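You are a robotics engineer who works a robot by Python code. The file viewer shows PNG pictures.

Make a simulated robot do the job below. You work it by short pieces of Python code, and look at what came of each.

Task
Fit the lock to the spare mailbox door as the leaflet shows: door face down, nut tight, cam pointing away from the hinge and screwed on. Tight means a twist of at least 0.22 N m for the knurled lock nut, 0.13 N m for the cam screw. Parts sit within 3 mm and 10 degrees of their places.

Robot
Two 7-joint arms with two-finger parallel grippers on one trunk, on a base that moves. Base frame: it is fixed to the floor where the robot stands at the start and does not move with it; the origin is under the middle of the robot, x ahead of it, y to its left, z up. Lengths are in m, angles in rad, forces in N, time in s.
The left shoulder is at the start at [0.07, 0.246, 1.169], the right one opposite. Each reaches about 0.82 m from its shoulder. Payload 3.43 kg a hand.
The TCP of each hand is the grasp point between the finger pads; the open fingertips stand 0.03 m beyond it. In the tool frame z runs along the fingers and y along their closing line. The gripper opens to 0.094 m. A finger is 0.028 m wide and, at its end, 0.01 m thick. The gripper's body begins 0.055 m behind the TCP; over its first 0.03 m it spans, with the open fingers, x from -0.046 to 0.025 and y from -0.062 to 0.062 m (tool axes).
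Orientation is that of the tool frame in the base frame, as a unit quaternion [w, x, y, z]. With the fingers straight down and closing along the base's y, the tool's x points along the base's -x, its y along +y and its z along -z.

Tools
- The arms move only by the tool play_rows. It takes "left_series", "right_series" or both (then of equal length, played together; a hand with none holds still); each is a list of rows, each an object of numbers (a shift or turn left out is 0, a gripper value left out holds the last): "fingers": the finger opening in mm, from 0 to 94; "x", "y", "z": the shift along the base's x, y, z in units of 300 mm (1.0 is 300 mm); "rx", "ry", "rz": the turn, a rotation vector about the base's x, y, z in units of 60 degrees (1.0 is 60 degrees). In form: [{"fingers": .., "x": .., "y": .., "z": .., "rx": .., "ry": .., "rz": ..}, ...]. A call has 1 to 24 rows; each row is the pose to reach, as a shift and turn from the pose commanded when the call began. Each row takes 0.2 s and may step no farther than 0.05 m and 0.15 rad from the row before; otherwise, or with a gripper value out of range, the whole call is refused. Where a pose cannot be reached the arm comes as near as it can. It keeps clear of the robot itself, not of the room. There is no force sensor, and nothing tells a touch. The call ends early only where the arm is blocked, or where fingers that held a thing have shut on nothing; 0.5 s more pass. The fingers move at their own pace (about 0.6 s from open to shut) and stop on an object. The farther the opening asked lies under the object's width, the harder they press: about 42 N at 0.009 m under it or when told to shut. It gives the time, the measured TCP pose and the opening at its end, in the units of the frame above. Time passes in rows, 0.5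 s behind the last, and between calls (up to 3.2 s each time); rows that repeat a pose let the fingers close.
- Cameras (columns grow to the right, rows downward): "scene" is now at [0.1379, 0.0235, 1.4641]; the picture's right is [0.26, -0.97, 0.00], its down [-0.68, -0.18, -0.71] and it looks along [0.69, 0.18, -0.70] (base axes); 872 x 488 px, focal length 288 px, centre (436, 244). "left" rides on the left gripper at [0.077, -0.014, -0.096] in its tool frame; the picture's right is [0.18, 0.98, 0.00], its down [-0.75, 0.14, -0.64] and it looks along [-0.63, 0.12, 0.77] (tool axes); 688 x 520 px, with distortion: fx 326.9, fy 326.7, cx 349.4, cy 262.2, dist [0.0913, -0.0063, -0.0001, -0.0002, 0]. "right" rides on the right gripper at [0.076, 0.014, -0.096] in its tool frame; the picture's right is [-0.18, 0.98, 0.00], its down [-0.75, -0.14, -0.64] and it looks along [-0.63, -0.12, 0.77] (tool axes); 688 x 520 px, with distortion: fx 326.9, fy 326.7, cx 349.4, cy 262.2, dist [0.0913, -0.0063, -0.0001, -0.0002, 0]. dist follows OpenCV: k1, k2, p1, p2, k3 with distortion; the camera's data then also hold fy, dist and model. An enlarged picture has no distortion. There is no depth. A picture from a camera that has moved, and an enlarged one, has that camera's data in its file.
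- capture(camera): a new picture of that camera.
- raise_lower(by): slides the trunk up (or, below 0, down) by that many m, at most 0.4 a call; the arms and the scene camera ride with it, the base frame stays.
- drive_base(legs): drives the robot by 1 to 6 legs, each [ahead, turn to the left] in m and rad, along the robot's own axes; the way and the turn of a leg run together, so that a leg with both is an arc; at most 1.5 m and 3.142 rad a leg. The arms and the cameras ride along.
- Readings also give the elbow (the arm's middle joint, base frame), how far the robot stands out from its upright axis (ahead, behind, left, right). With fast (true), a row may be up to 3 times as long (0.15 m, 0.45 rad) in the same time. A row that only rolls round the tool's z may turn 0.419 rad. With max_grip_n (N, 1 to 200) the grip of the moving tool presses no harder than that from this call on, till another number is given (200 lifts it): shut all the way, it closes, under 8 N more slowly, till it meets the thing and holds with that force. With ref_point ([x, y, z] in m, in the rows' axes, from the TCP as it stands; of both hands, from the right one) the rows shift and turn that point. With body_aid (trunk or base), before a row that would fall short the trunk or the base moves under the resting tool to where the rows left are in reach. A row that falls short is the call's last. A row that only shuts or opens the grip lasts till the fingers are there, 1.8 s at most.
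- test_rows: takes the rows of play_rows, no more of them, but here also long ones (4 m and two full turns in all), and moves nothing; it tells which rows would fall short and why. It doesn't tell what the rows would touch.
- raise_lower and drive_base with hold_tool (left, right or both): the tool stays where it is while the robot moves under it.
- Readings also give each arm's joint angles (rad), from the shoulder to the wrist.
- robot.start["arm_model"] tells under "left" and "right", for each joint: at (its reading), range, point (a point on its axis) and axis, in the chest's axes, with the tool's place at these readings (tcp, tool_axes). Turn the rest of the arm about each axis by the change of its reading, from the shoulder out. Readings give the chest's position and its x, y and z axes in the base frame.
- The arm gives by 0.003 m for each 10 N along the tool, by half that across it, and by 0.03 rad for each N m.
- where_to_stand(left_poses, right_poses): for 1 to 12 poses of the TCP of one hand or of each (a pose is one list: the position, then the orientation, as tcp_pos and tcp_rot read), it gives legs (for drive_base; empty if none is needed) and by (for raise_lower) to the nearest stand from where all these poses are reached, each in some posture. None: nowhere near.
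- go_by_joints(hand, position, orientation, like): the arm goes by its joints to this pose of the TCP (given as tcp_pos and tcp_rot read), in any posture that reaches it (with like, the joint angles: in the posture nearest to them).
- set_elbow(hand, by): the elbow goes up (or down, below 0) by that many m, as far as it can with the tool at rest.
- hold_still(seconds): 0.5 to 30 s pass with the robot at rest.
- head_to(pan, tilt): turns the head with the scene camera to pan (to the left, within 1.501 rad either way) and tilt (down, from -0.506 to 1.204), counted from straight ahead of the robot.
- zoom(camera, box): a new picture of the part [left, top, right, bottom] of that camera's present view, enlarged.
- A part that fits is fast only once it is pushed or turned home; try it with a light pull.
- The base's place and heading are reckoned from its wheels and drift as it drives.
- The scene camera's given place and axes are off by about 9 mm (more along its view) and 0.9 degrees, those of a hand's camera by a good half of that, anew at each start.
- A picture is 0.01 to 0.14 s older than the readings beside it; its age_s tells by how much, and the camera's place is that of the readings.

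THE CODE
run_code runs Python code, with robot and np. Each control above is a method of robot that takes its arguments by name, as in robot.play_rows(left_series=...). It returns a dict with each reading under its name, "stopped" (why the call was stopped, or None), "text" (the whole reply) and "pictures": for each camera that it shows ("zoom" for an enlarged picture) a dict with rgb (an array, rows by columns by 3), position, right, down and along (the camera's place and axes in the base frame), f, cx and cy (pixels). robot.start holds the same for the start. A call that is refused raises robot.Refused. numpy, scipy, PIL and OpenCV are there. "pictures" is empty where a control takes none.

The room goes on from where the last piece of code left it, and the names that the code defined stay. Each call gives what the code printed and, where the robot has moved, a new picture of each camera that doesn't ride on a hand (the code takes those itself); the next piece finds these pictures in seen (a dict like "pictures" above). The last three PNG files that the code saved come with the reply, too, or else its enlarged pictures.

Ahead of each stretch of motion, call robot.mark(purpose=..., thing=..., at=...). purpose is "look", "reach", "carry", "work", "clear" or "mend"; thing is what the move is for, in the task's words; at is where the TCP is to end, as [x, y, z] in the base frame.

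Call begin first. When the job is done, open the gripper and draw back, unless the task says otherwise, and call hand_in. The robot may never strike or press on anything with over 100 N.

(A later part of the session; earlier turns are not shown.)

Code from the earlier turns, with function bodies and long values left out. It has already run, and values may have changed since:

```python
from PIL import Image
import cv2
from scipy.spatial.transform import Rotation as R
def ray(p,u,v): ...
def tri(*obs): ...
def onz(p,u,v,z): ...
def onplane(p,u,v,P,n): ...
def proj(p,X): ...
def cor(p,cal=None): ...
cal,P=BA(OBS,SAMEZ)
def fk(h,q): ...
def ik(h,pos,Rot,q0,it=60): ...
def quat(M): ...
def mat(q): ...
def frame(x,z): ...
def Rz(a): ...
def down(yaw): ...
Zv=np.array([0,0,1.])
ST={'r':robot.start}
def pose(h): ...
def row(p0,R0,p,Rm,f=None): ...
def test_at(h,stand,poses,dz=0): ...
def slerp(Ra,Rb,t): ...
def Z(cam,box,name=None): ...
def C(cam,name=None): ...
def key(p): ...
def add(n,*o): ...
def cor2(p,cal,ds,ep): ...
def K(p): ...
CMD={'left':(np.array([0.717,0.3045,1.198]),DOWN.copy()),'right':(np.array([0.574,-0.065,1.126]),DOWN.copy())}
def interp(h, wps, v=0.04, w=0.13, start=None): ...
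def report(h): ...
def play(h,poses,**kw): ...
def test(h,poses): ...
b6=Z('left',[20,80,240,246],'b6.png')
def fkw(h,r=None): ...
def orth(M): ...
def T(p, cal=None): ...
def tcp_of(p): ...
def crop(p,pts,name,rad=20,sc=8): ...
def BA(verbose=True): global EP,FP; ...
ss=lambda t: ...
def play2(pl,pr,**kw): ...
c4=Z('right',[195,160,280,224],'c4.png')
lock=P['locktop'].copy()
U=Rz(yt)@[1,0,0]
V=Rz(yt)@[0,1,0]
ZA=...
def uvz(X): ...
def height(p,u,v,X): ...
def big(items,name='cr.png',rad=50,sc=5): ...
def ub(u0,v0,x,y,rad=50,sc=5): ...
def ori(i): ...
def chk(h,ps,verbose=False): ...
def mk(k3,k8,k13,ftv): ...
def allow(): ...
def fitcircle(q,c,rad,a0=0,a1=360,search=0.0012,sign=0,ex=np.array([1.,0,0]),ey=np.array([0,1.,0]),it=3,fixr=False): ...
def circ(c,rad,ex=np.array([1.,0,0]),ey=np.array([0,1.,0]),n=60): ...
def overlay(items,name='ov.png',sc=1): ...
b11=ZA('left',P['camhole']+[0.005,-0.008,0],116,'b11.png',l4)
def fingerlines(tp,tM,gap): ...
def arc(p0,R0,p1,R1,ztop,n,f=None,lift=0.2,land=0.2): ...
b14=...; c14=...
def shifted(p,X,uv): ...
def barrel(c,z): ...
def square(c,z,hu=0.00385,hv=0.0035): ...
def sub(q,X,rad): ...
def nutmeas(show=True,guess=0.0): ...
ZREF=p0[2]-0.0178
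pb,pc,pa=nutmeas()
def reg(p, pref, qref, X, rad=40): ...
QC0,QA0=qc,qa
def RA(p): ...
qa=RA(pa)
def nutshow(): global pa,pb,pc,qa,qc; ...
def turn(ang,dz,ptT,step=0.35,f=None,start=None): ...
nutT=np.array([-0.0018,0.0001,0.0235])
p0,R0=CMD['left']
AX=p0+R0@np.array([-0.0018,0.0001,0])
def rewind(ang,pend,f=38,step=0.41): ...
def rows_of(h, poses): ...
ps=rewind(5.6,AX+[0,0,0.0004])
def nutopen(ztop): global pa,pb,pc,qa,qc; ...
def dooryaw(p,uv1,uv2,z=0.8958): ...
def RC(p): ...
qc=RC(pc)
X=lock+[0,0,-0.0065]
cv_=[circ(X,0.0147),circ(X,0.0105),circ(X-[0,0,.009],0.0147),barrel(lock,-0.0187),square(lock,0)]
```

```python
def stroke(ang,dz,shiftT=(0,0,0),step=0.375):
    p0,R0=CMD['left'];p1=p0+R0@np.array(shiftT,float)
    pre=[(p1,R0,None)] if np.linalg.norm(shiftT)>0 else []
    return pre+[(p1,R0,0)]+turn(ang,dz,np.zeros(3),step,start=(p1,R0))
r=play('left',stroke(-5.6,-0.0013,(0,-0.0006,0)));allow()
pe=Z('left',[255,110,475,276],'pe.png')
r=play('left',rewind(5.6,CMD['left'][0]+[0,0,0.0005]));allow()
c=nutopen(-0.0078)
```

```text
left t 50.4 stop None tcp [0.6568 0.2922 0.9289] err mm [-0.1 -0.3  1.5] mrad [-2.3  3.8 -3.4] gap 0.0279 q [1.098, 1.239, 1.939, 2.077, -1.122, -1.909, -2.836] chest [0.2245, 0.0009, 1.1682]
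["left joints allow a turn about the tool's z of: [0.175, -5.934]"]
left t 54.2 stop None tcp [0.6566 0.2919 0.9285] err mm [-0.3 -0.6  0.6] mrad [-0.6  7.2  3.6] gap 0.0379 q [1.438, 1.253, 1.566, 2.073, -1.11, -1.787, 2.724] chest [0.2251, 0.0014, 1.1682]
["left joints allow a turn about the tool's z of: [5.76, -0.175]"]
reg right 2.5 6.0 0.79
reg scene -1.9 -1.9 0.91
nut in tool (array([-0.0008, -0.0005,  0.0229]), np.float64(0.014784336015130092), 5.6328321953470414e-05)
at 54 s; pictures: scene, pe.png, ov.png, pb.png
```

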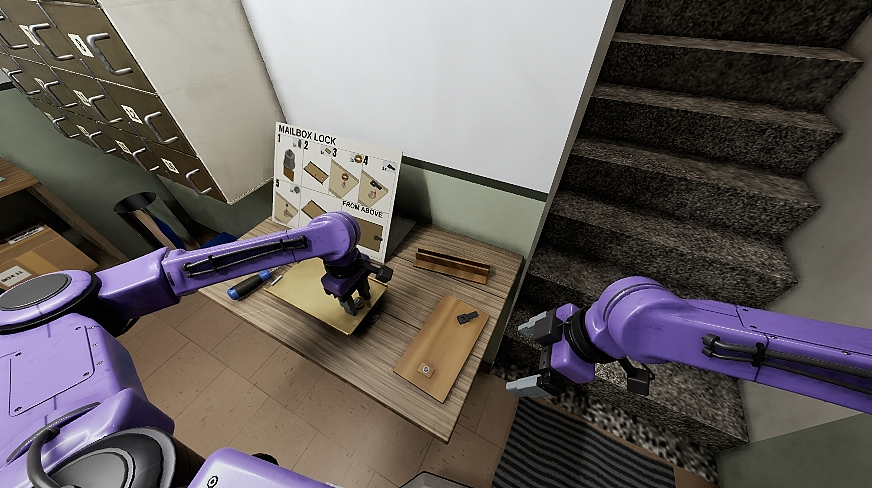

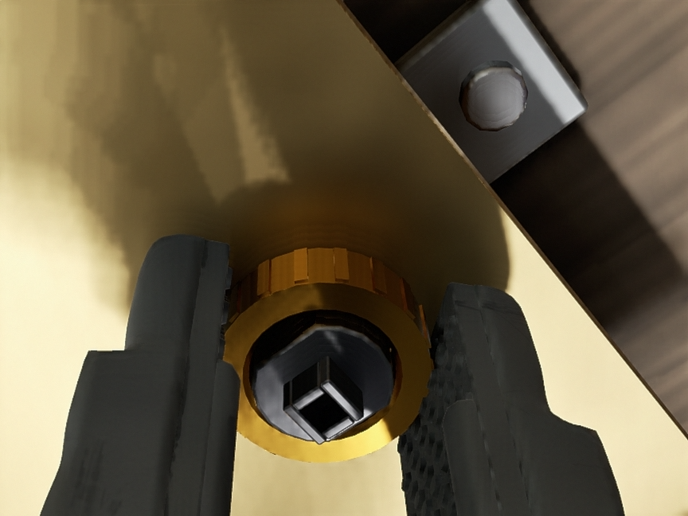

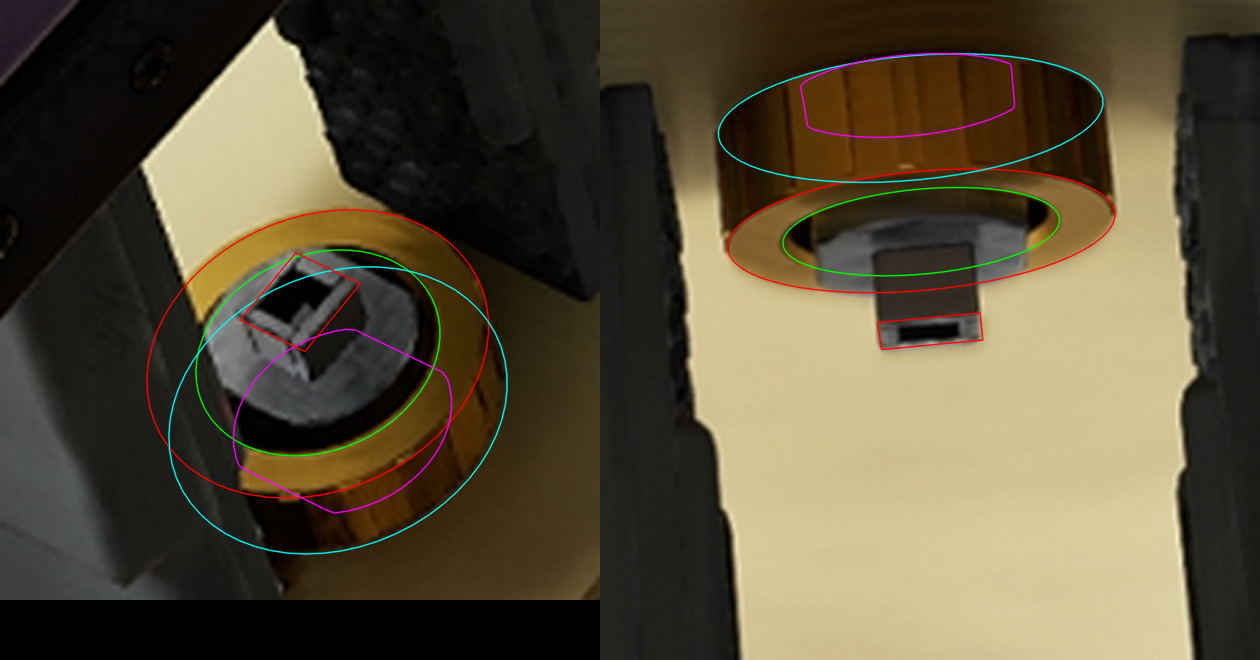

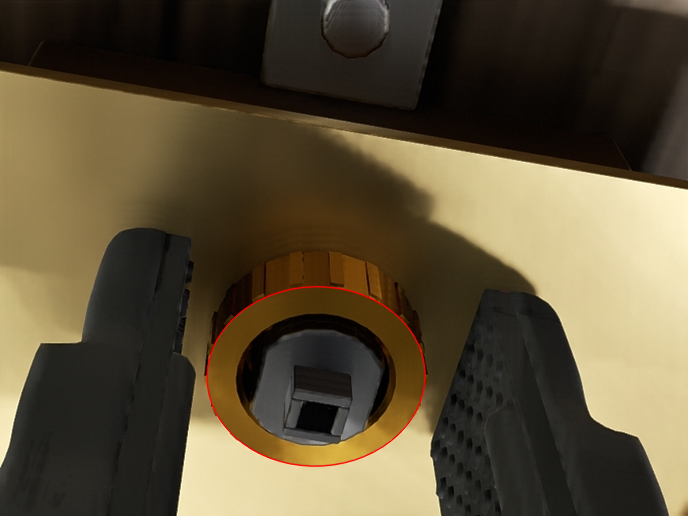

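```python
def twist(name='pe.png'):
    p=Z('left',[255,110,475,276],name);Mc=CMD['left'][1]
    a=[R.from_matrix(M@Mc.T).as_rotvec()[2]*1e3 for M in (pose('left')[1],tcp_of(p)[1],fkw('left')[1])]
    print('yaw lag mrad',np.round(a,1),'mean',round(float(np.mean(a)),1));return p
r=play('left',stroke(-4.1,-0.001,(0,-0.0003,-0.0008)));allow()
pe1=twist('pe1.png');pc=ZA('right',lock,100,'pc.png')
```

```text
left t 58.0 stop None tcp [0.6562 0.2911 0.9272] err mm [-0.9 -1.3 -0.5] mrad [ 0.4 -2.   1.5] gap 0.0281 q [1.189, 1.246, 1.834, 2.08, -1.129, -1.868, -1.344] chest [0.2239, 0.0014, 1.1695]
["left joints allow a turn about the tool's z of: [1.745, -4.363]"]
yaw lag mrad [ 1.5 -0.3  0.4] mean 0.5
at 58 s; pictures: scene, pe1.png, pc.png
```

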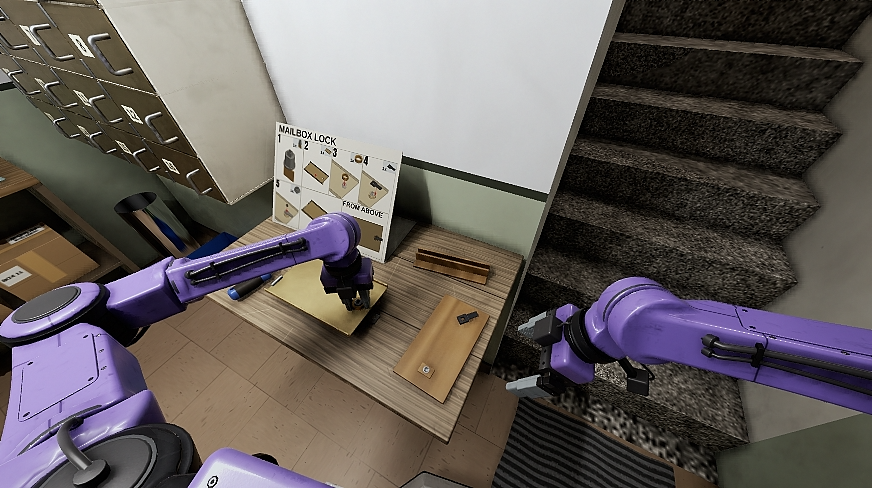

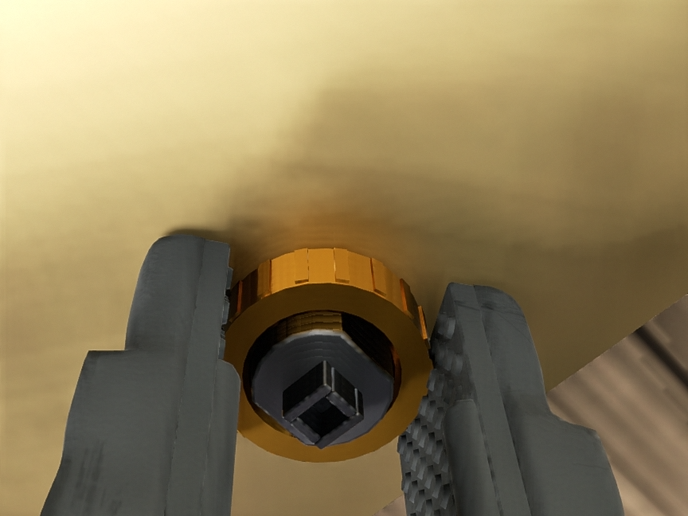

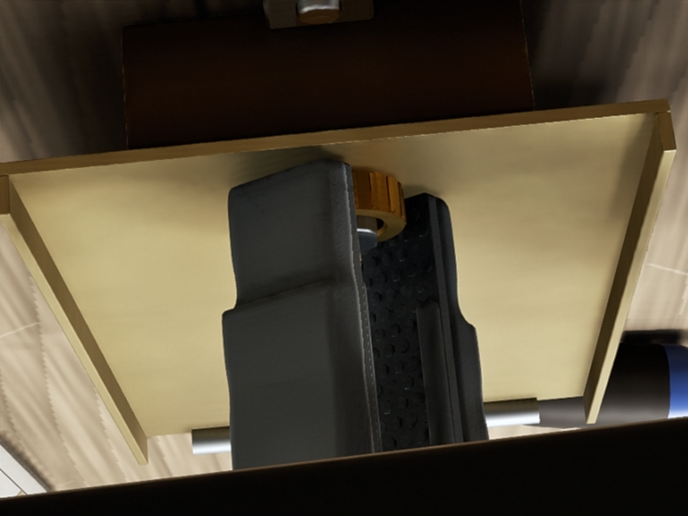

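```python
r=play('left',turn(-1.5,-0.0003,np.zeros(3),0.3));allow()
pe2=twist('pe2.png');pc=ZA('right',lock,100,'pc.png')
```

```text
left t 59.5 stop None tcp [0.6566 0.2915 0.9269] err mm [-0.5 -0.9 -0.5] mrad [3.8 2.3 1. ] gap 0.0281 q [1.093, 1.23, 1.939, 2.075, -1.129, -1.916, -2.822] chest [0.2253, 0.0017, 1.1688]
["left joints allow a turn about the tool's z of: [0.175, -5.934]"]
yaw lag mrad [1.  3.1 2.9] mean 2.4
at 60 s; pictures: scene, pe2.png, pc.png
```

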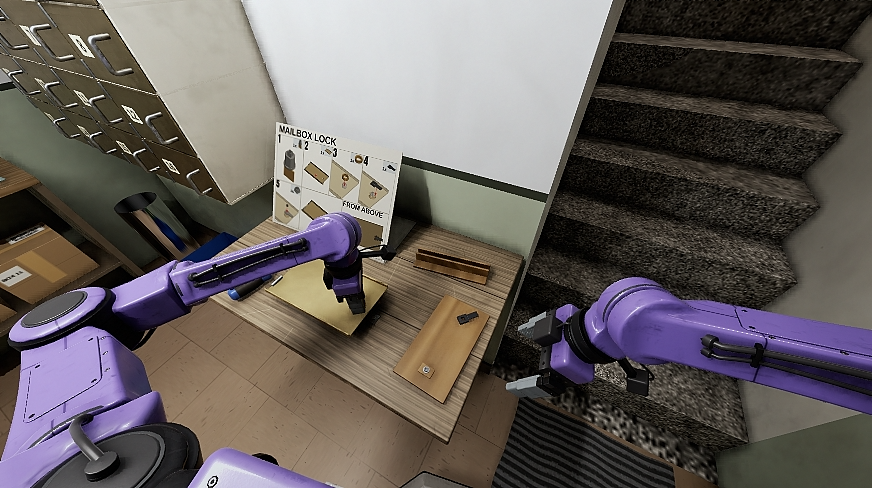

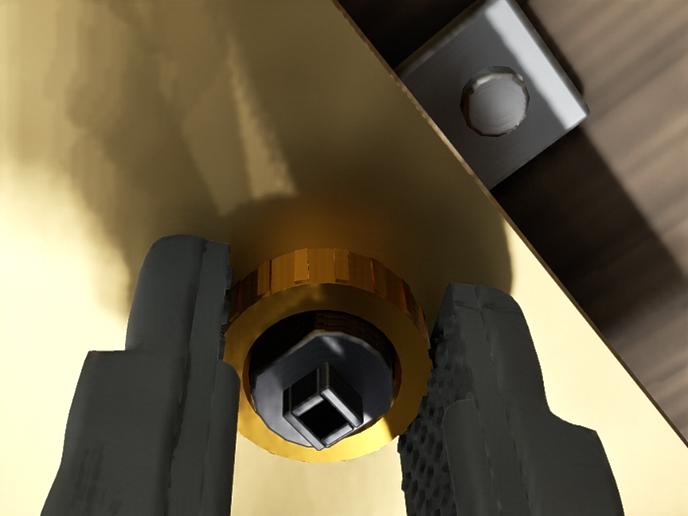

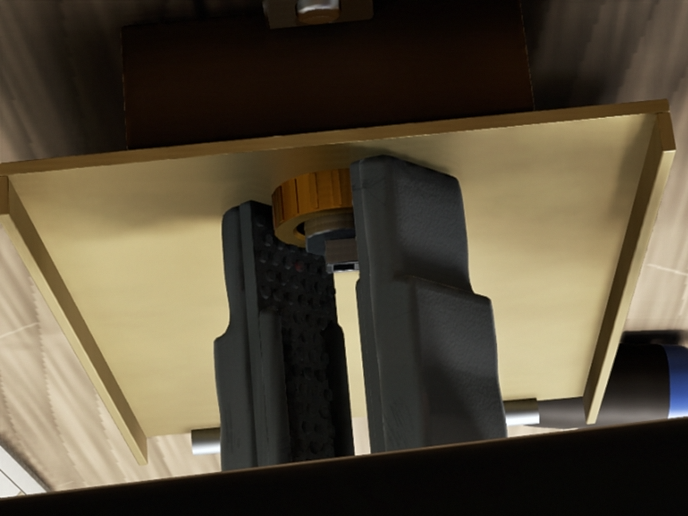

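```python
r=play('left',rewind(5.6,CMD['left'][0]+[0,0,0.0005]));allow()
c=nutopen(-0.00913)
```

```text
left t 63.3 stop None tcp [0.6569 0.293  0.9283] err mm [-0.2  0.6  0.4] mrad [2.2 6.9 5.2] gap 0.0379 q [1.429, 1.251, 1.574, 2.07, -1.11, -1.791, 2.728] chest [0.2255, 0.0015, 1.1683]
["left joints allow a turn about the tool's z of: [5.76, -0.175]"]
reg right 2.0 5.9 0.79
reg scene -1.2 -1.8 0.87
nut in tool (array([0.0006, 0.0001, 0.0242]), np.float64(0.014667146674345611), 6.453691445265555e-05)
at 63 s; pictures: scene, ov.png, pb.png
```

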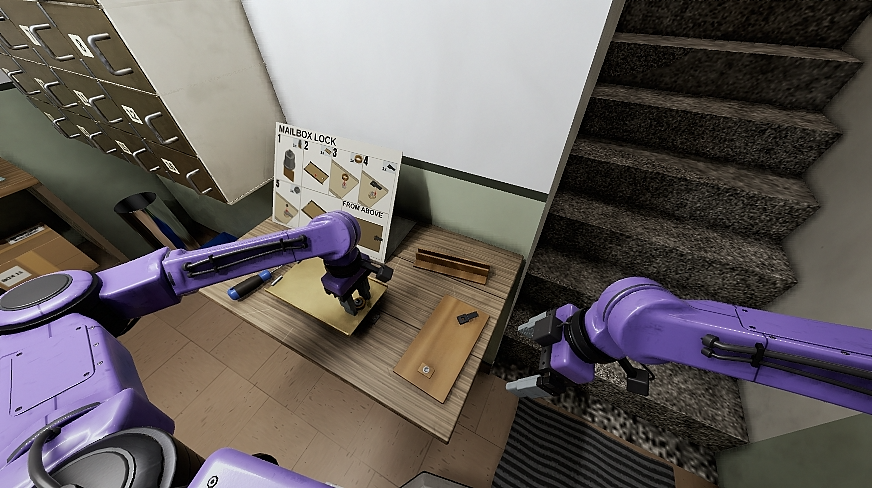

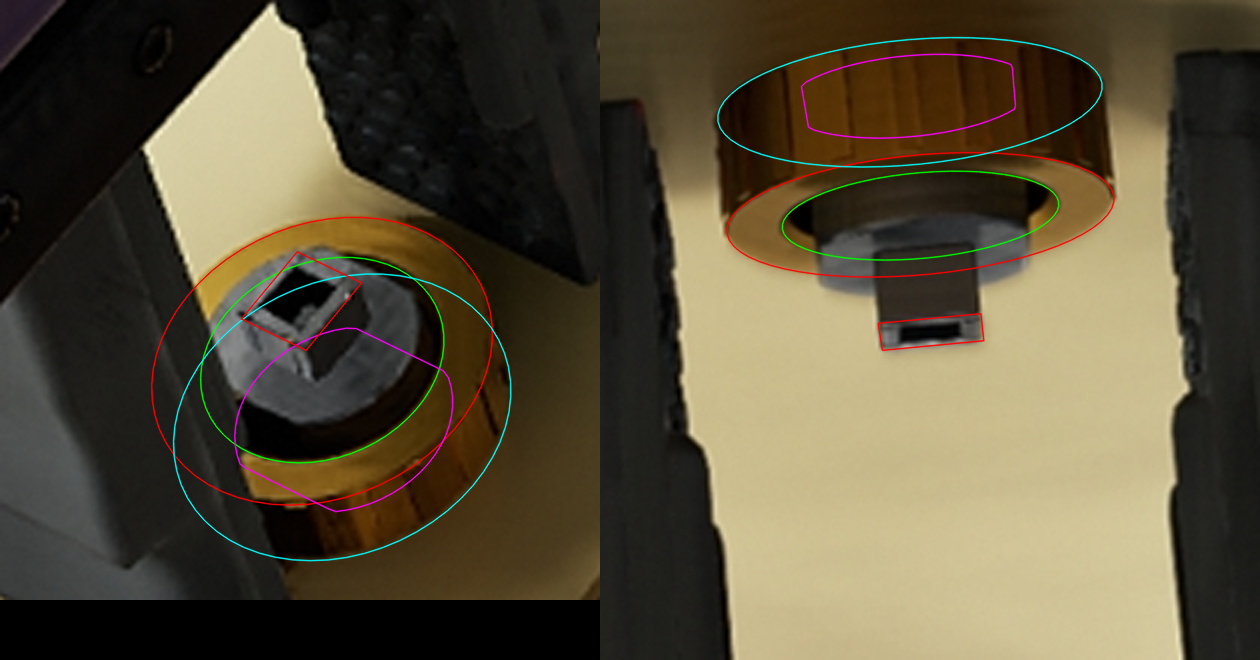

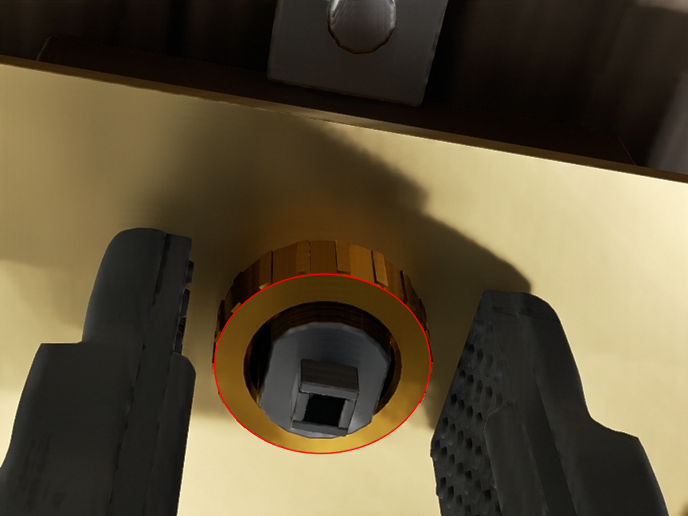

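```python
r=play('left',stroke(-2.2,-0.0005,(0.0004,0,0.0007),0.3));allow()
pe3=twist('pe3.png');pc=ZA('right',lock,100,'pc.png')
```

```text
left t 66.4 stop None tcp [0.6577 0.2908 0.9283] err mm [ 0.6 -1.2  1.6] mrad [0. 0. 5.] gap 0.0276 q [1.274, 1.25, 1.744, 2.077, -1.124, -1.838, 0.546] chest [0.2238, 0.0007, 1.1675]
["left joints allow a turn about the tool's z of: [3.665, -2.443]"]
yaw lag mrad [5.  1.4 2.6] mean 3.0
at 66 s; pictures: scene, pe3.png, pc.png
```

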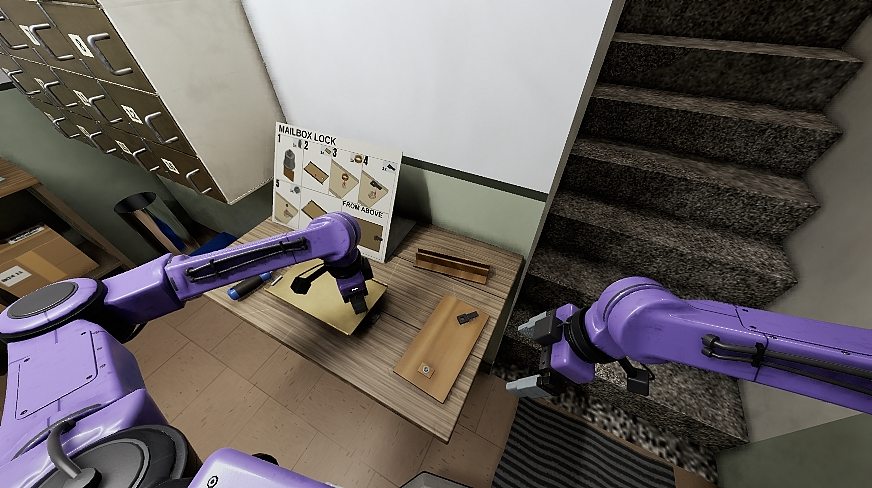

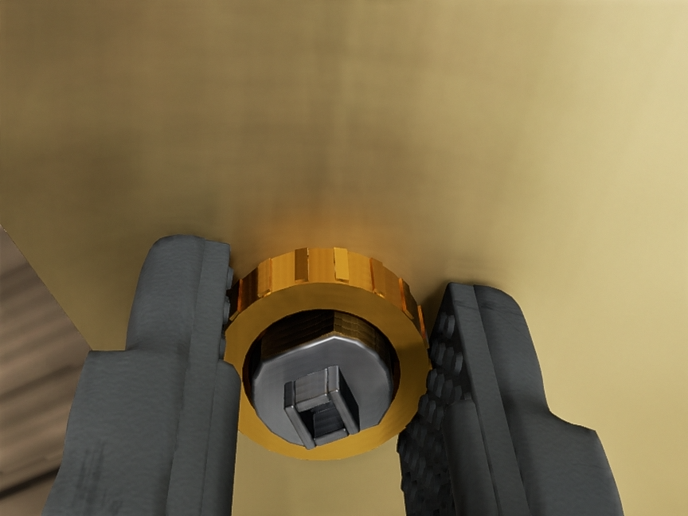

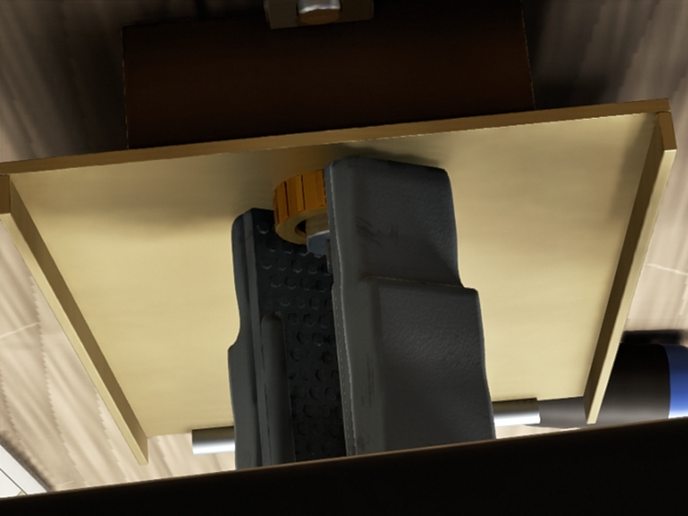

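```python
r=play('left',turn(-0.55,-0.0001,np.zeros(3),0.19))
pe4=twist('pe4.png');pc=ZA('right',lock,100,'pc.png')
```

```text
left t 67.4 stop None tcp [0.6577 0.2907 0.9281] err mm [ 0.6 -1.3  1.5] mrad [-3.1  2.6 13.1] gap 0.0277 q [1.278, 1.248, 1.738, 2.075, -1.122, -1.838, 0.005] chest [0.2238, 0.0007, 1.1675]
yaw lag mrad [13.1 13.8 11.2] mean 12.7
at 67 s; pictures: scene, pe4.png, pc.png
```

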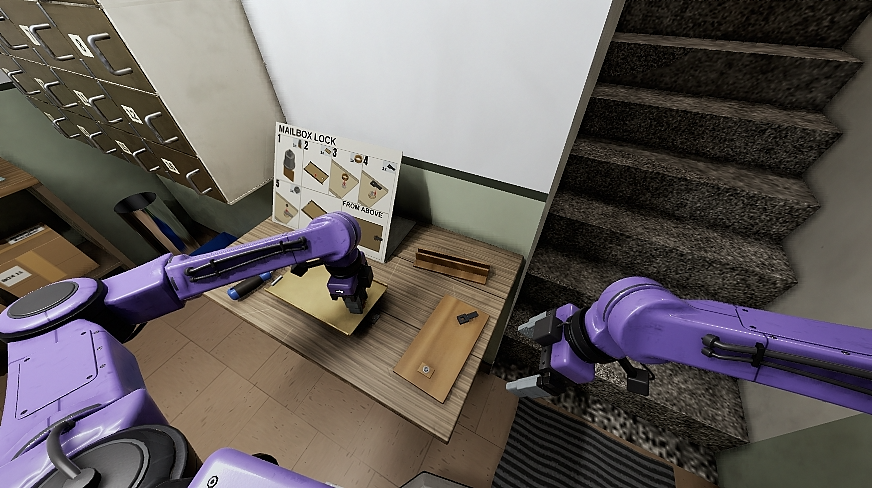

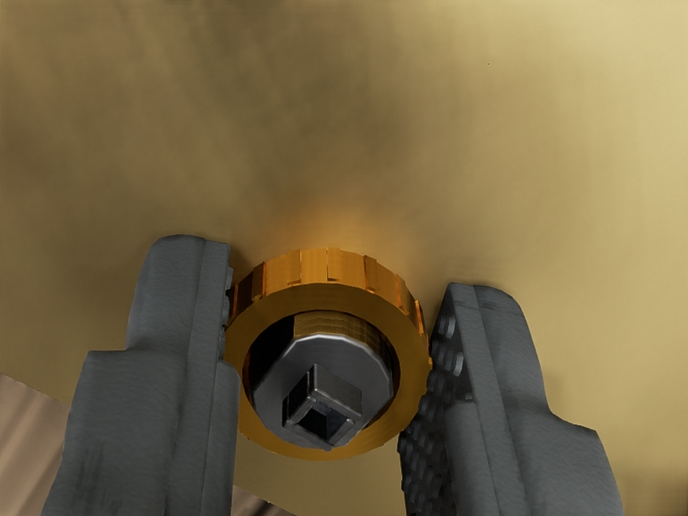

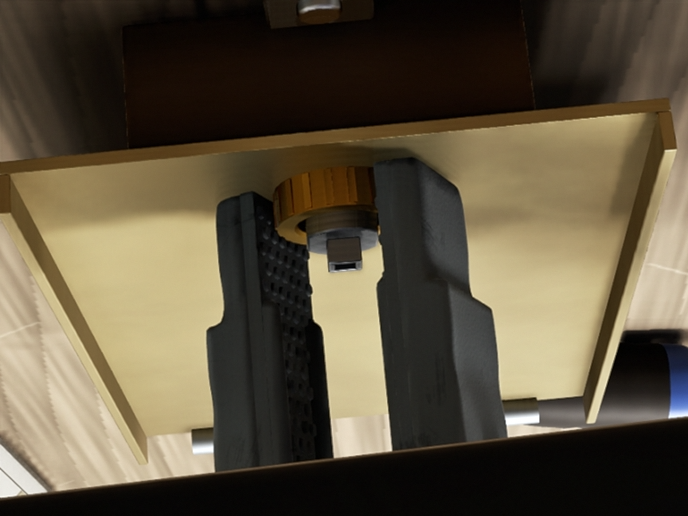

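```python
pc_prev=pc
r=play('left',turn(-0.12,0,np.zeros(3),0.06))
pe5=twist('pe5.png');pc=ZA('right',lock,100)
big([(pc_prev,330,215),(pc,330,215)],rad=70,sc=4)
```

```text
left t 68.1 stop None tcp [0.6575 0.2911 0.9281] err mm [ 0.4 -0.9  1.5] mrad [-1.4 -1.4  9.8] gap 0.0279 q [1.278, 1.251, 1.738, 2.08, -1.129, -1.834, -0.117] chest [0.2238, 0.0008, 1.1675]
yaw lag mrad [9.8 9.8 8.8] mean 9.5
at 68 s; pictures: scene, pe5.png, cr.png
```

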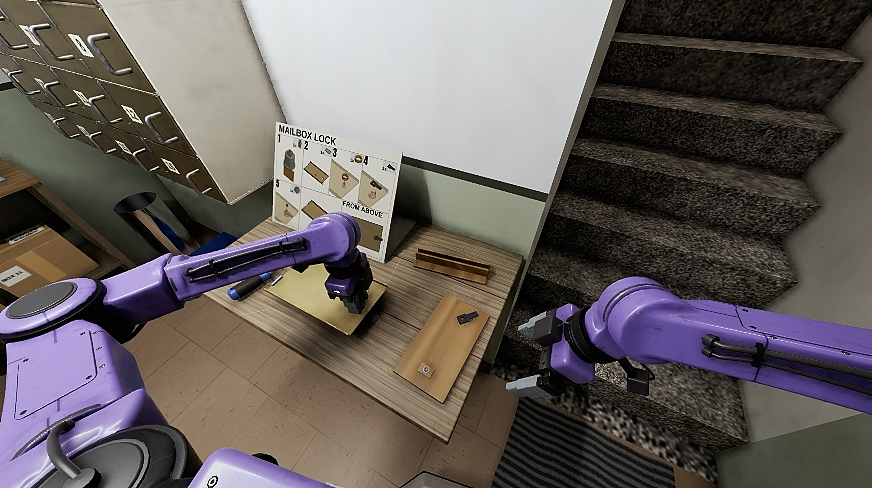

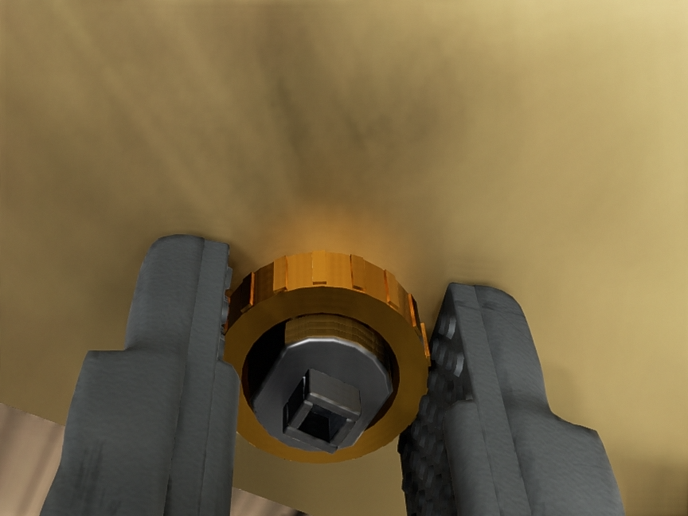

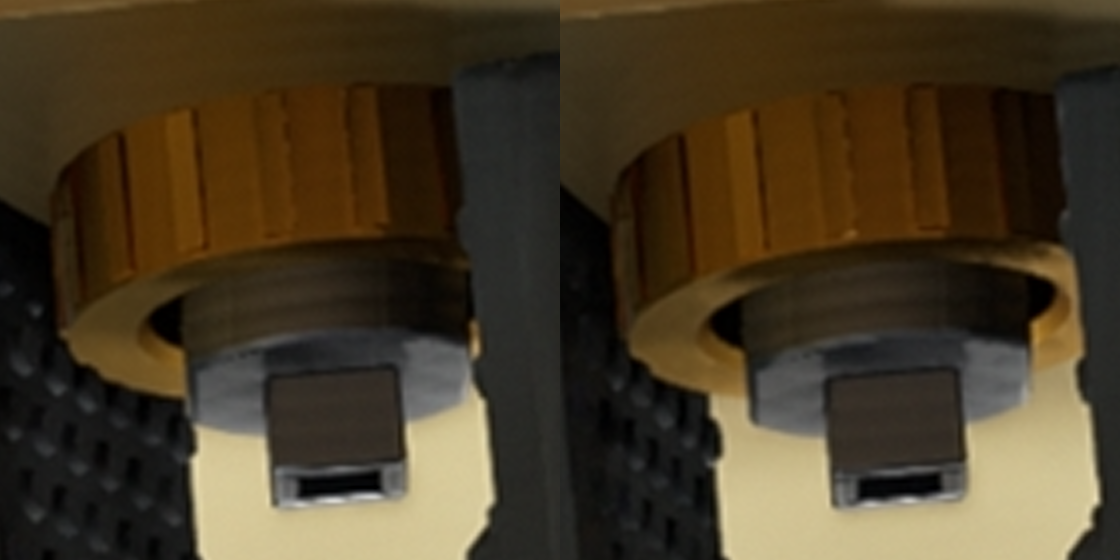

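```python
pc_prev=pc;p0,R0=CMD['left']
r=play('left',[(p0,R0,0)]+turn(-0.24,0,np.zeros(3),0.06,f=0),max_grip_n=30)
pe6=twist('pe6.png');pc=ZA('right',lock,100)
big([(pc_prev,330,215),(pc,330,215)],rad=70,sc=4)
```

```text
left t 69.8 stop None tcp [0.6555 0.2918 0.9271] err mm [-1.6 -0.2  0.5] mrad [-2.8  0.3  4.8] gap 0.0278 q [1.229, 1.248, 1.791, 2.077, -1.127, -1.854, -0.354] chest [0.2242, 0.0015, 1.1695]
yaw lag mrad [4.8 4.6 7.2] mean 5.6
at 70 s; pictures: scene, pe6.png, cr.png
```

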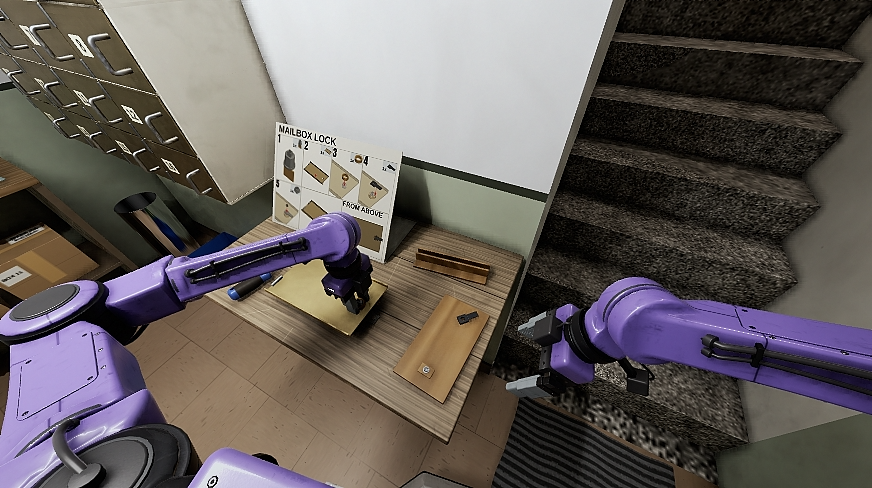

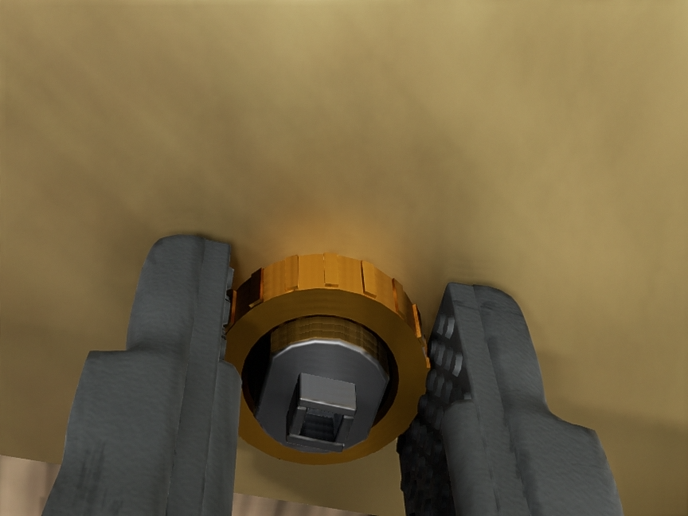

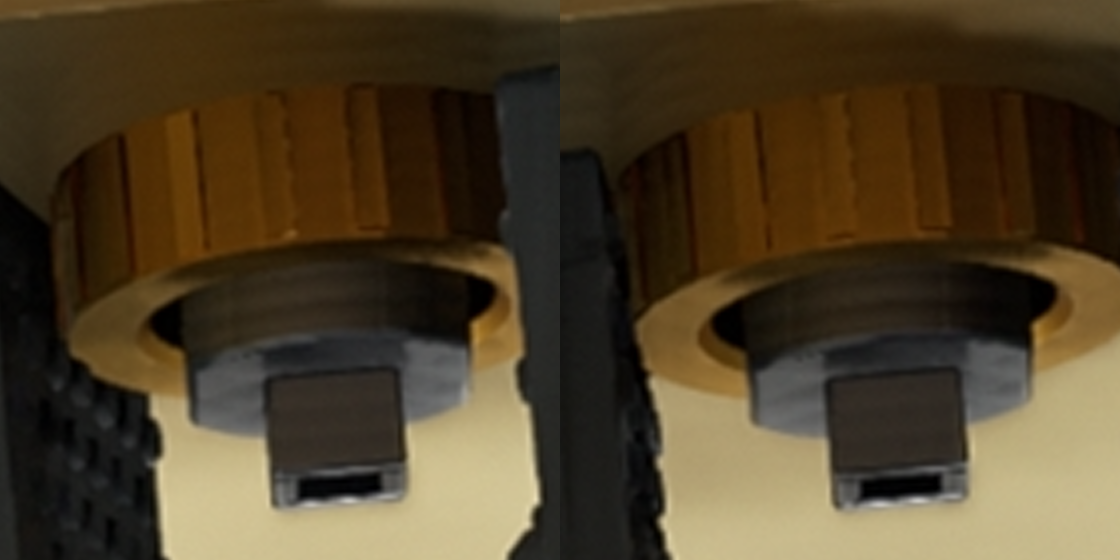

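```python
f0=C('left','f0.png')
BX=[[0,130,230,304],[450,130,688,310]]
za=[Z('left',b) for b in BX];q_before=ST['r']['left_joint angles']
p0,R0=CMD['left']
robot.mark(purpose='clear',thing='knurled lock nut',at=[float(p0[0]),float(p0[1]),0.965])
r=play('left',[(p0,R0,38)])
f1=C('left');zb=[Z('left',b) for b in BX]
def springback(za,zb,zplane=0.86):
    A=[];B=[];Q=[]
    for a,b in zip(za,zb):
        ga=cv2.cvtColor(np.ascontiguousarray(a['rgb']),cv2.COLOR_RGB2GRAY);gb=cv2.cvtColor(np.ascontiguousarray(b['rgb']),cv2.COLOR_RGB2GRAY)
        nz=lambda g:np.clip(128+600*(np.log(cv2.GaussianBlur(g.astype(np.float32),(0,0),1.2)+10)-np.log(cv2.GaussianBlur(g.astype(np.float32),(0,0),6)+10)),0,255).astype(np.uint8)
        ga,gb=nz(ga),nz(gb)
        pts=cv2.goodFeaturesToTrack(ga,60,0.05,25,blockSize=15)
        p2,st,er=cv2.calcOpticalFlowPyrLK(ga,gb,pts,None,winSize=(41,41))
        im=a['rgb'].copy()
        for u,v,s in zip(pts[:,0],p2[:,0],st[:,0]):
            if s: cv2.arrowedLine(im,tuple(np.round(u).astype(int)),tuple(np.round(u+(v-u)*5).astype(int)),(255,0,0),1)
        Q.append(im)
    Image.fromarray(np.hstack([q[:510] for q in Q])).save('flow.png')
springback(za,zb);print(za[0]['f'],np.array(ST['r']['left_joint angles'])-q_before)
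pe7=twist('pe7.png')
```

```text
left t 70.8 stop None tcp [0.6569 0.2897 0.9282] err mm [-0.2 -2.3  1.6] mrad [ 0.   0.  -3.6] gap 0.0377 q [1.23, 1.244, 1.791, 2.075, -1.124, -1.857, -0.361] chest [0.2241, 0.0013, 1.1696]
991.0 [ 0.001 -0.004  0.    -0.002  0.003 -0.003 -0.007]
yaw lag mrad [-3.6 -4.9 -3. ] mean -3.8
at 71 s; pictures: scene, f0.png, flow.png, pe7.png
```

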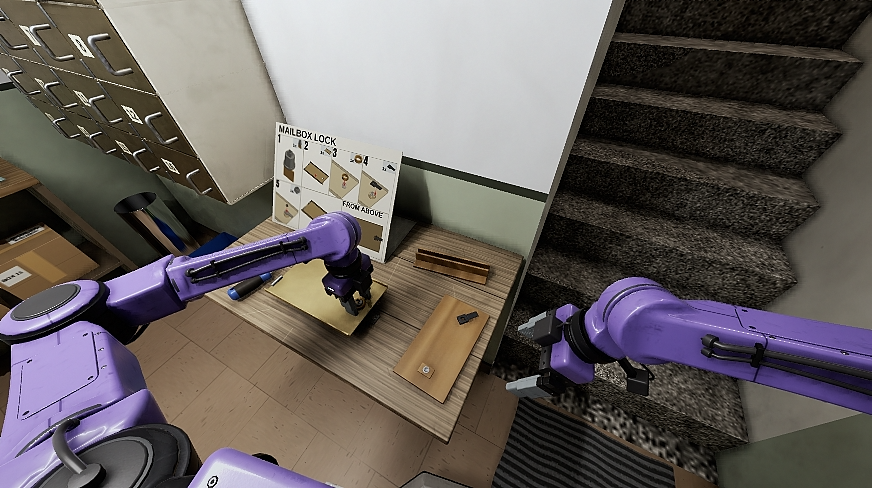

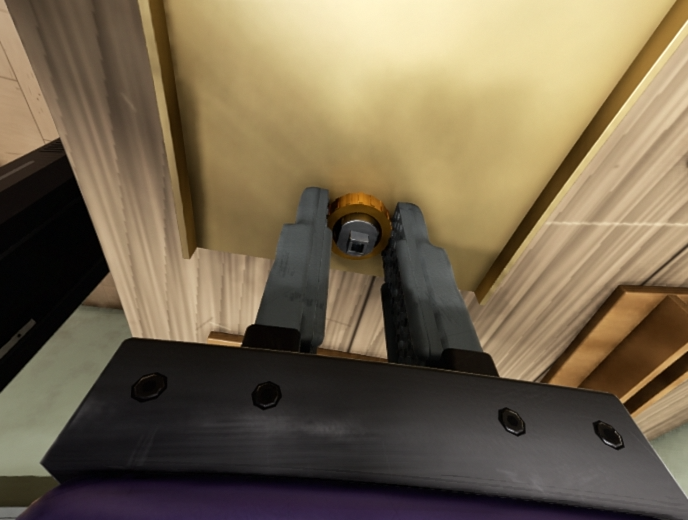

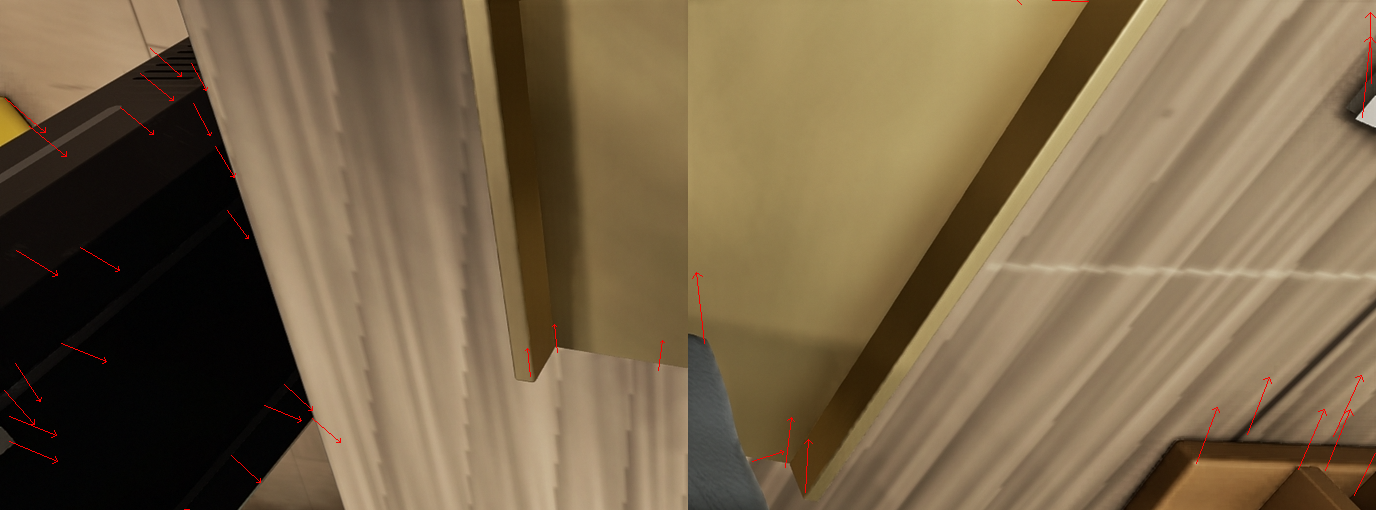

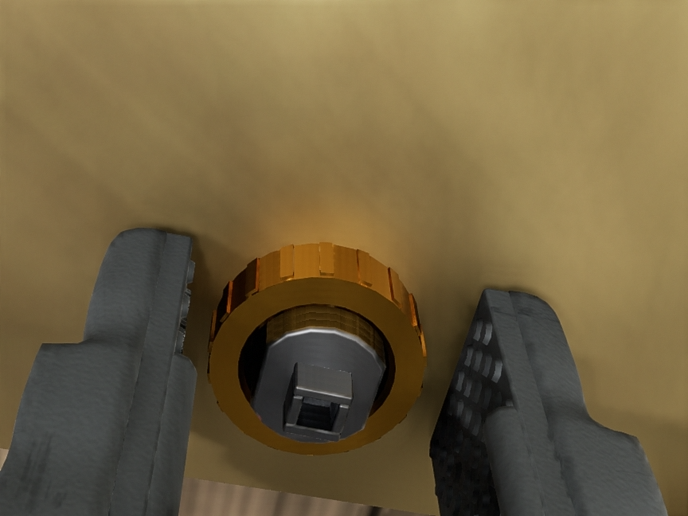

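```python
pairs={'hubA':[(b11,422,135),(c4,577,308),(b6,361,249)],'hubB':[(b11,550,226),(c4,507,388),(b6,412,216)],'hubC':[(b11,405,326),(c4,333,335),(b6,470,279)],'hubD':[(b11,277,240),(c4,397,251),(b6,423,312)],
'tail1':[(b11,137,368),(c4,150,190),(b6,501,377)],'tail2':[(b11,223,421),(c4,106,249),(b6,533,358)],'botA':[(b11,419,97),(c4,578,267)]}
CP={}
for n,o in pairs.items():
    X,e=tri(*[(K(a),u,v) for a,u,v in o]);CP[n]=X;print(n,X,e)
zc=0.872
for pp in (0,1):
    Q={n:onz(K(o[pp][0]),*o[pp][1:],zc) for n,o in pairs.items()}
    ax=(Q['tail1']+Q['tail2']-Q['hubA']-Q['hubB'])/2;print('len',np.linalg.norm(ax),'az',np.degrees(np.arctan2(ax[1],ax[0])));ax/=np.linalg.norm(ax);ay=np.cross(Zv,ax)
    hc=(Q['hubA']+Q['hubB']+Q['hubC']+Q['hubD'])/4;print(hc)
    for n in Q: print(n,np.array([(Q[n]-hc)@ax,(Q[n]-hc)@ay])*1e3)
    if pp==0:
        for uv in ((413,194),(470,236),(414,273),(357,232)): X=onz(K(b11),*uv,zc)-hc;print('hole',X@ax*1e3,X@ay*1e3)
print(height(c4,578,267,CP['hubA']),height(c4,577,308,CP['hubA']))
```

```text
hubA [0.685  0.0594 0.8737] [0.001, 0.0009, 0.0002]
hubB [0.701  0.0713 0.8733] [0.0007, 0.0008, 0.0002]
hubC [0.7138 0.054  0.8735] [0.001, 0.0008, 0.0004]
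hubD [0.6981 0.042  0.8736] [0.0007, 0.0008, 0.0]
tail1 [0.7167 0.0226 0.8734] [0.0006, 0.0009, 0.0004]
tail2 [0.7276 0.0304 0.8732] [0.0007, 0.0007, 0.0002]
botA [0.6849 0.0592 0.868 ] [0.0009, 0.0009]
len 0.0488939212402203 az -53.60870318927864
[0.7023 0.0564 0.872 ]
hubA [-10.7932  -9.899 ]
hubB [-11.2356   9.7206]
hubC [10.978  10.1055]
hubD [11.0508 -9.9271]
tail1 [37.8334 -6.9128]
tail2 [37.9256  6.7344]
botA [-14.2273 -13.9398]
hole -4.200182197244169 -4.384484175503781
hole -4.116341438379974 4.662138501099607
hole 4.202396323819785 4.5242783574591625
hole 4.061644158349803 -4.568901460078703
len 0.04874957363359139 az -53.12064408479159
[0.6996 0.0579 0.872 ]
hubA [-10.9556  -9.9951]
hubB [-11.0017   9.9526]
hubC [10.9786  9.7983]
hubD [10.9787 -9.7558]
tail1 [37.4186 -6.5136]
tail2 [38.1233  6.4711]
botA [ -7.5505 -17.5044]
[0.6845 0.0597 0.8669] [0.6845 0.0597 0.8727]
at 71 s; pictures: none, as the robot has not moved
```

```python
LOCKCMD=(CMD['left'][0].copy(),CMD['left'][1].copy())
camc=np.array([0.6992,0.0567,0.8727]);Rc=down(np.radians(-53.4))
p0,R0=CMD['left'];p1=np.array([camc[0],camc[1],0.915])
ps=arc(p0,R0,p1,Rc,0.968,13,f=36,lift=0.26,land=0.2)
for q in ps: print(q[0])
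if chk('left',ps):
    robot.mark(purpose='reach',thing='cam',at=[float(camc[0]),float(camc[1]),0.898])
    r=play('left',ps);allow()
    b15=Z('left',[255,130,475,296],'b15.png');print(tcp_of(b15)[0])
    c15=ZA('right',camc+[0,0,.008],150,'c15.png');a20=ZA('scene',camc,100,'a20.png')
```

```text
[0.6571 0.292  0.939 ]
[0.6572 0.2913 0.95  ]
[0.6587 0.2826 0.9589]
[0.6619 0.2651 0.9651]
[0.6681 0.2304 0.9679]
[0.6751 0.1911 0.968 ]
[0.6809 0.1591 0.968 ]
[0.6865 0.1277 0.968 ]
[0.6917 0.0987 0.9669]
[0.6956 0.0767 0.9602]
[0.6979 0.0638 0.9483]
[0.6991 0.0574 0.9328]
[0.6992 0.0567 0.915 ]
max step 0.04 max turn 0.084 wrist dist 0.367 0.452
every row is in reach
left t 74.1 stop None tcp [0.6966 0.0549 0.9142] err mm [-2.6 -1.8 -0.8] mrad [-2.7  3.6  1.1] gap 0.0377 q [1.414, 0.492, 1.571, 1.724, -1.138, -1.836, 0.876] chest [0.2241, 0.0011, 1.169]
["left joints allow a turn about the tool's z of: [4.189, -3.142]"]
[0.6976 0.0562 0.9149]
at 74 s; pictures: scene, b15.png, c15.png, a20.png
```

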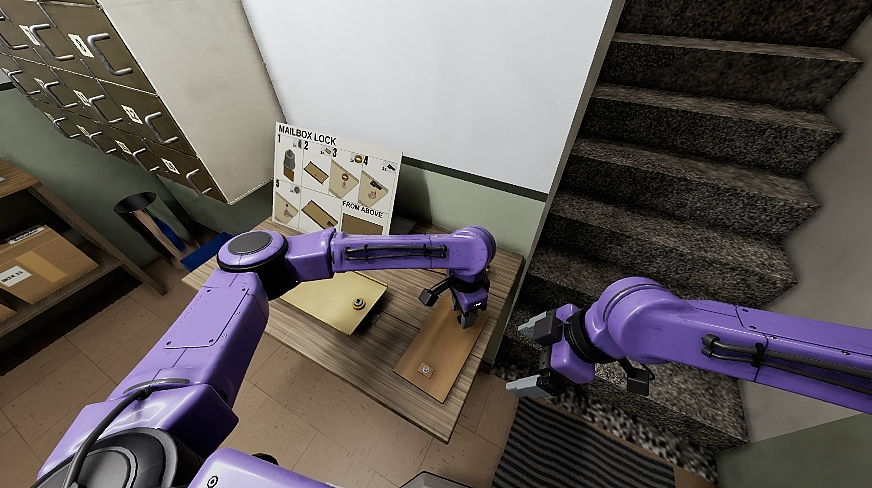

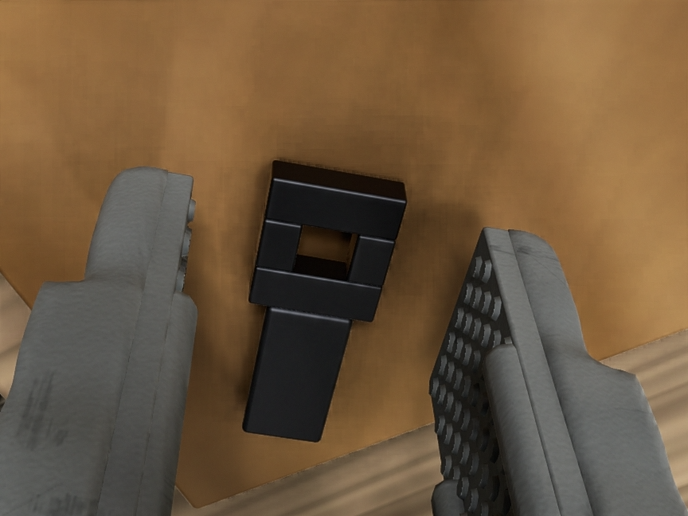

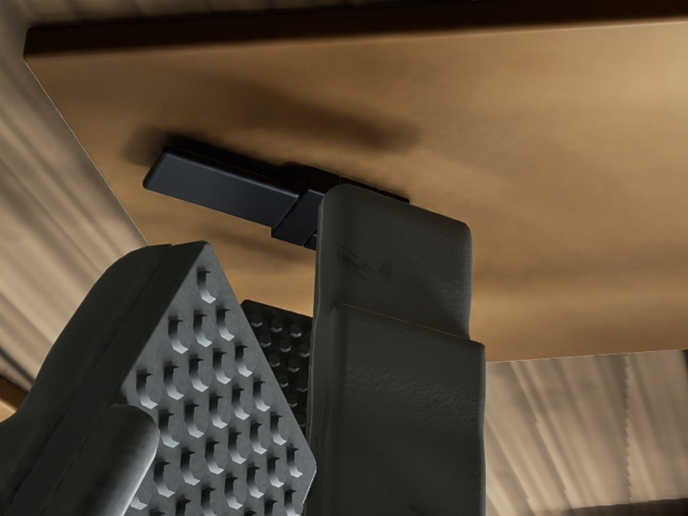

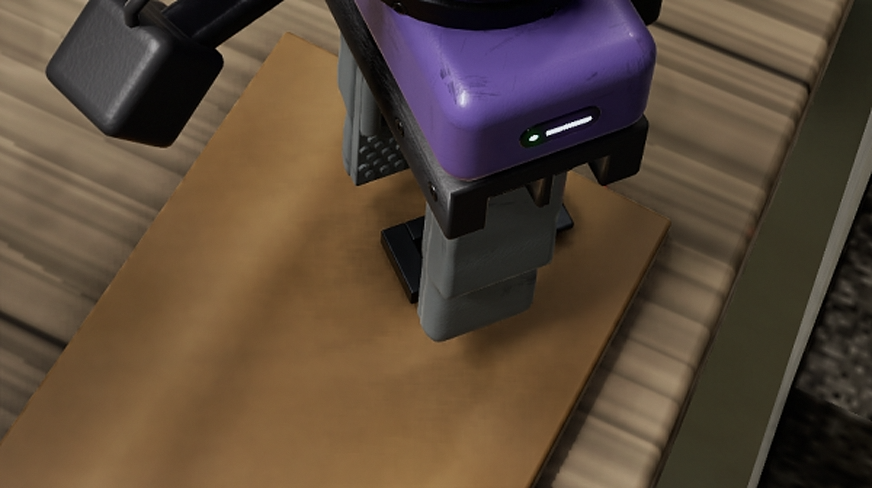

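```python
def camT(p,uvs,z):
    Q=np.array([onz(T(p),*uv,z) for uv in uvs]);c=Q[:4].mean(0)
    ax=(Q[0]+Q[1]-Q[2]-Q[3])/2;ay=(Q[1]+Q[2]-Q[0]-Q[3])/2
    out=[c,np.linalg.norm(ax),np.linalg.norm(ay),np.degrees(np.arctan2(ax[1],ax[0])),np.degrees(np.arctan2(-ay[0],ay[1]))]
    if len(Q)>4: t=c-Q[4:].mean(0);out+=[np.linalg.norm(t),np.degrees(np.arctan2(t[1],t[0]))]
    return out
uvs=[(270,179),(407,201),(373,323),(248,302),(242,431),(320,443)]
for z in (0.041,0.042,0.043): print(camT(b15,uvs,z))
tp,tM=tcp_of(b15)
# side view: far finger's tip corner against hub corner C
qq=K(c15);ft=tp+tM@np.array([-0.0139,0.0377/2+0.001,0.03]);print(proj(qq,ft),proj(qq,onz(K(c4),333,335,0.8727)))
qs=shifted(c15,ft,(242,299));X,e=tri((qs,271,237),(K(b15),373,323));print(tM.T@(X-tp),e)
qs2=shifted(a20,tp+tM@np.array([0.0139,0.0377/2+0.001,0.03]),(356,186));X,e=tri((qs2,380,229),(K(b15),407,201));print(tM.T@(X-tp),e)
```

```text
[array([-0.0011,  0.0011,  0.041 ]), np.float64(0.021681055968578025), np.float64(0.020091479561083873), np.float64(-0.6405720728888044), np.float64(-0.1598597787382979), np.float64(0.03746585372723761), np.float64(-0.29443147233392547)]
[array([-0.0017,  0.0012,  0.042 ]), np.float64(0.021843432176377048), np.float64(0.0202419509341078), np.float64(-0.6405720728888115), np.float64(-0.159859778738282), np.float64(0.037746447221345944), np.float64(-0.29443147233392647)]
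[array([-0.0023,  0.0014,  0.043 ]), np.float64(0.022005808384176092), np.float64(0.02039242230713173), np.float64(-0.6405720728888089), np.float64(-0.1598597787382468), np.float64(0.03802704071545429), np.float64(-0.29443147233392863)]
[[240.565  299.0016]] [[271.4163 234.9602]]
[-0.0119  0.0111  0.0411] [0.0002, 0.0002]
[0.0105 0.0108 0.0397] [0.0001, 0.0001]
at 74 s; pictures: none, as the robot has not moved
```

```python
p0,R0=CMD['left'];p1=p0+R0@np.array([-0.001,0.001,0.0157])
r=play('left',[(p1+[0,0,0.007],R0,32),(p1+[0,0,0.002],R0,29),(p1,R0,29),(p1,R0,0)],max_grip_n=20)
b16=Z('left',[255,130,475,296],'b16.png');print(tcp_of(b16)[0])
c16=ZA('right',camc+[0,0,.008],150,'c16.png')
```

```text
left t 76.0 stop None tcp [0.6996 0.0557 0.8992] err mm [-1.  -0.8 -0.1] mrad [ 0.9 -2.7  0.2] gap 0.0196 q [1.37, 0.485, 1.578, 1.705, -1.187, -1.822, 0.86] chest [0.2253, 0.0012, 1.1707]
[0.6993 0.0564 0.9007]
at 76 s; pictures: scene, b16.png, c16.png
```

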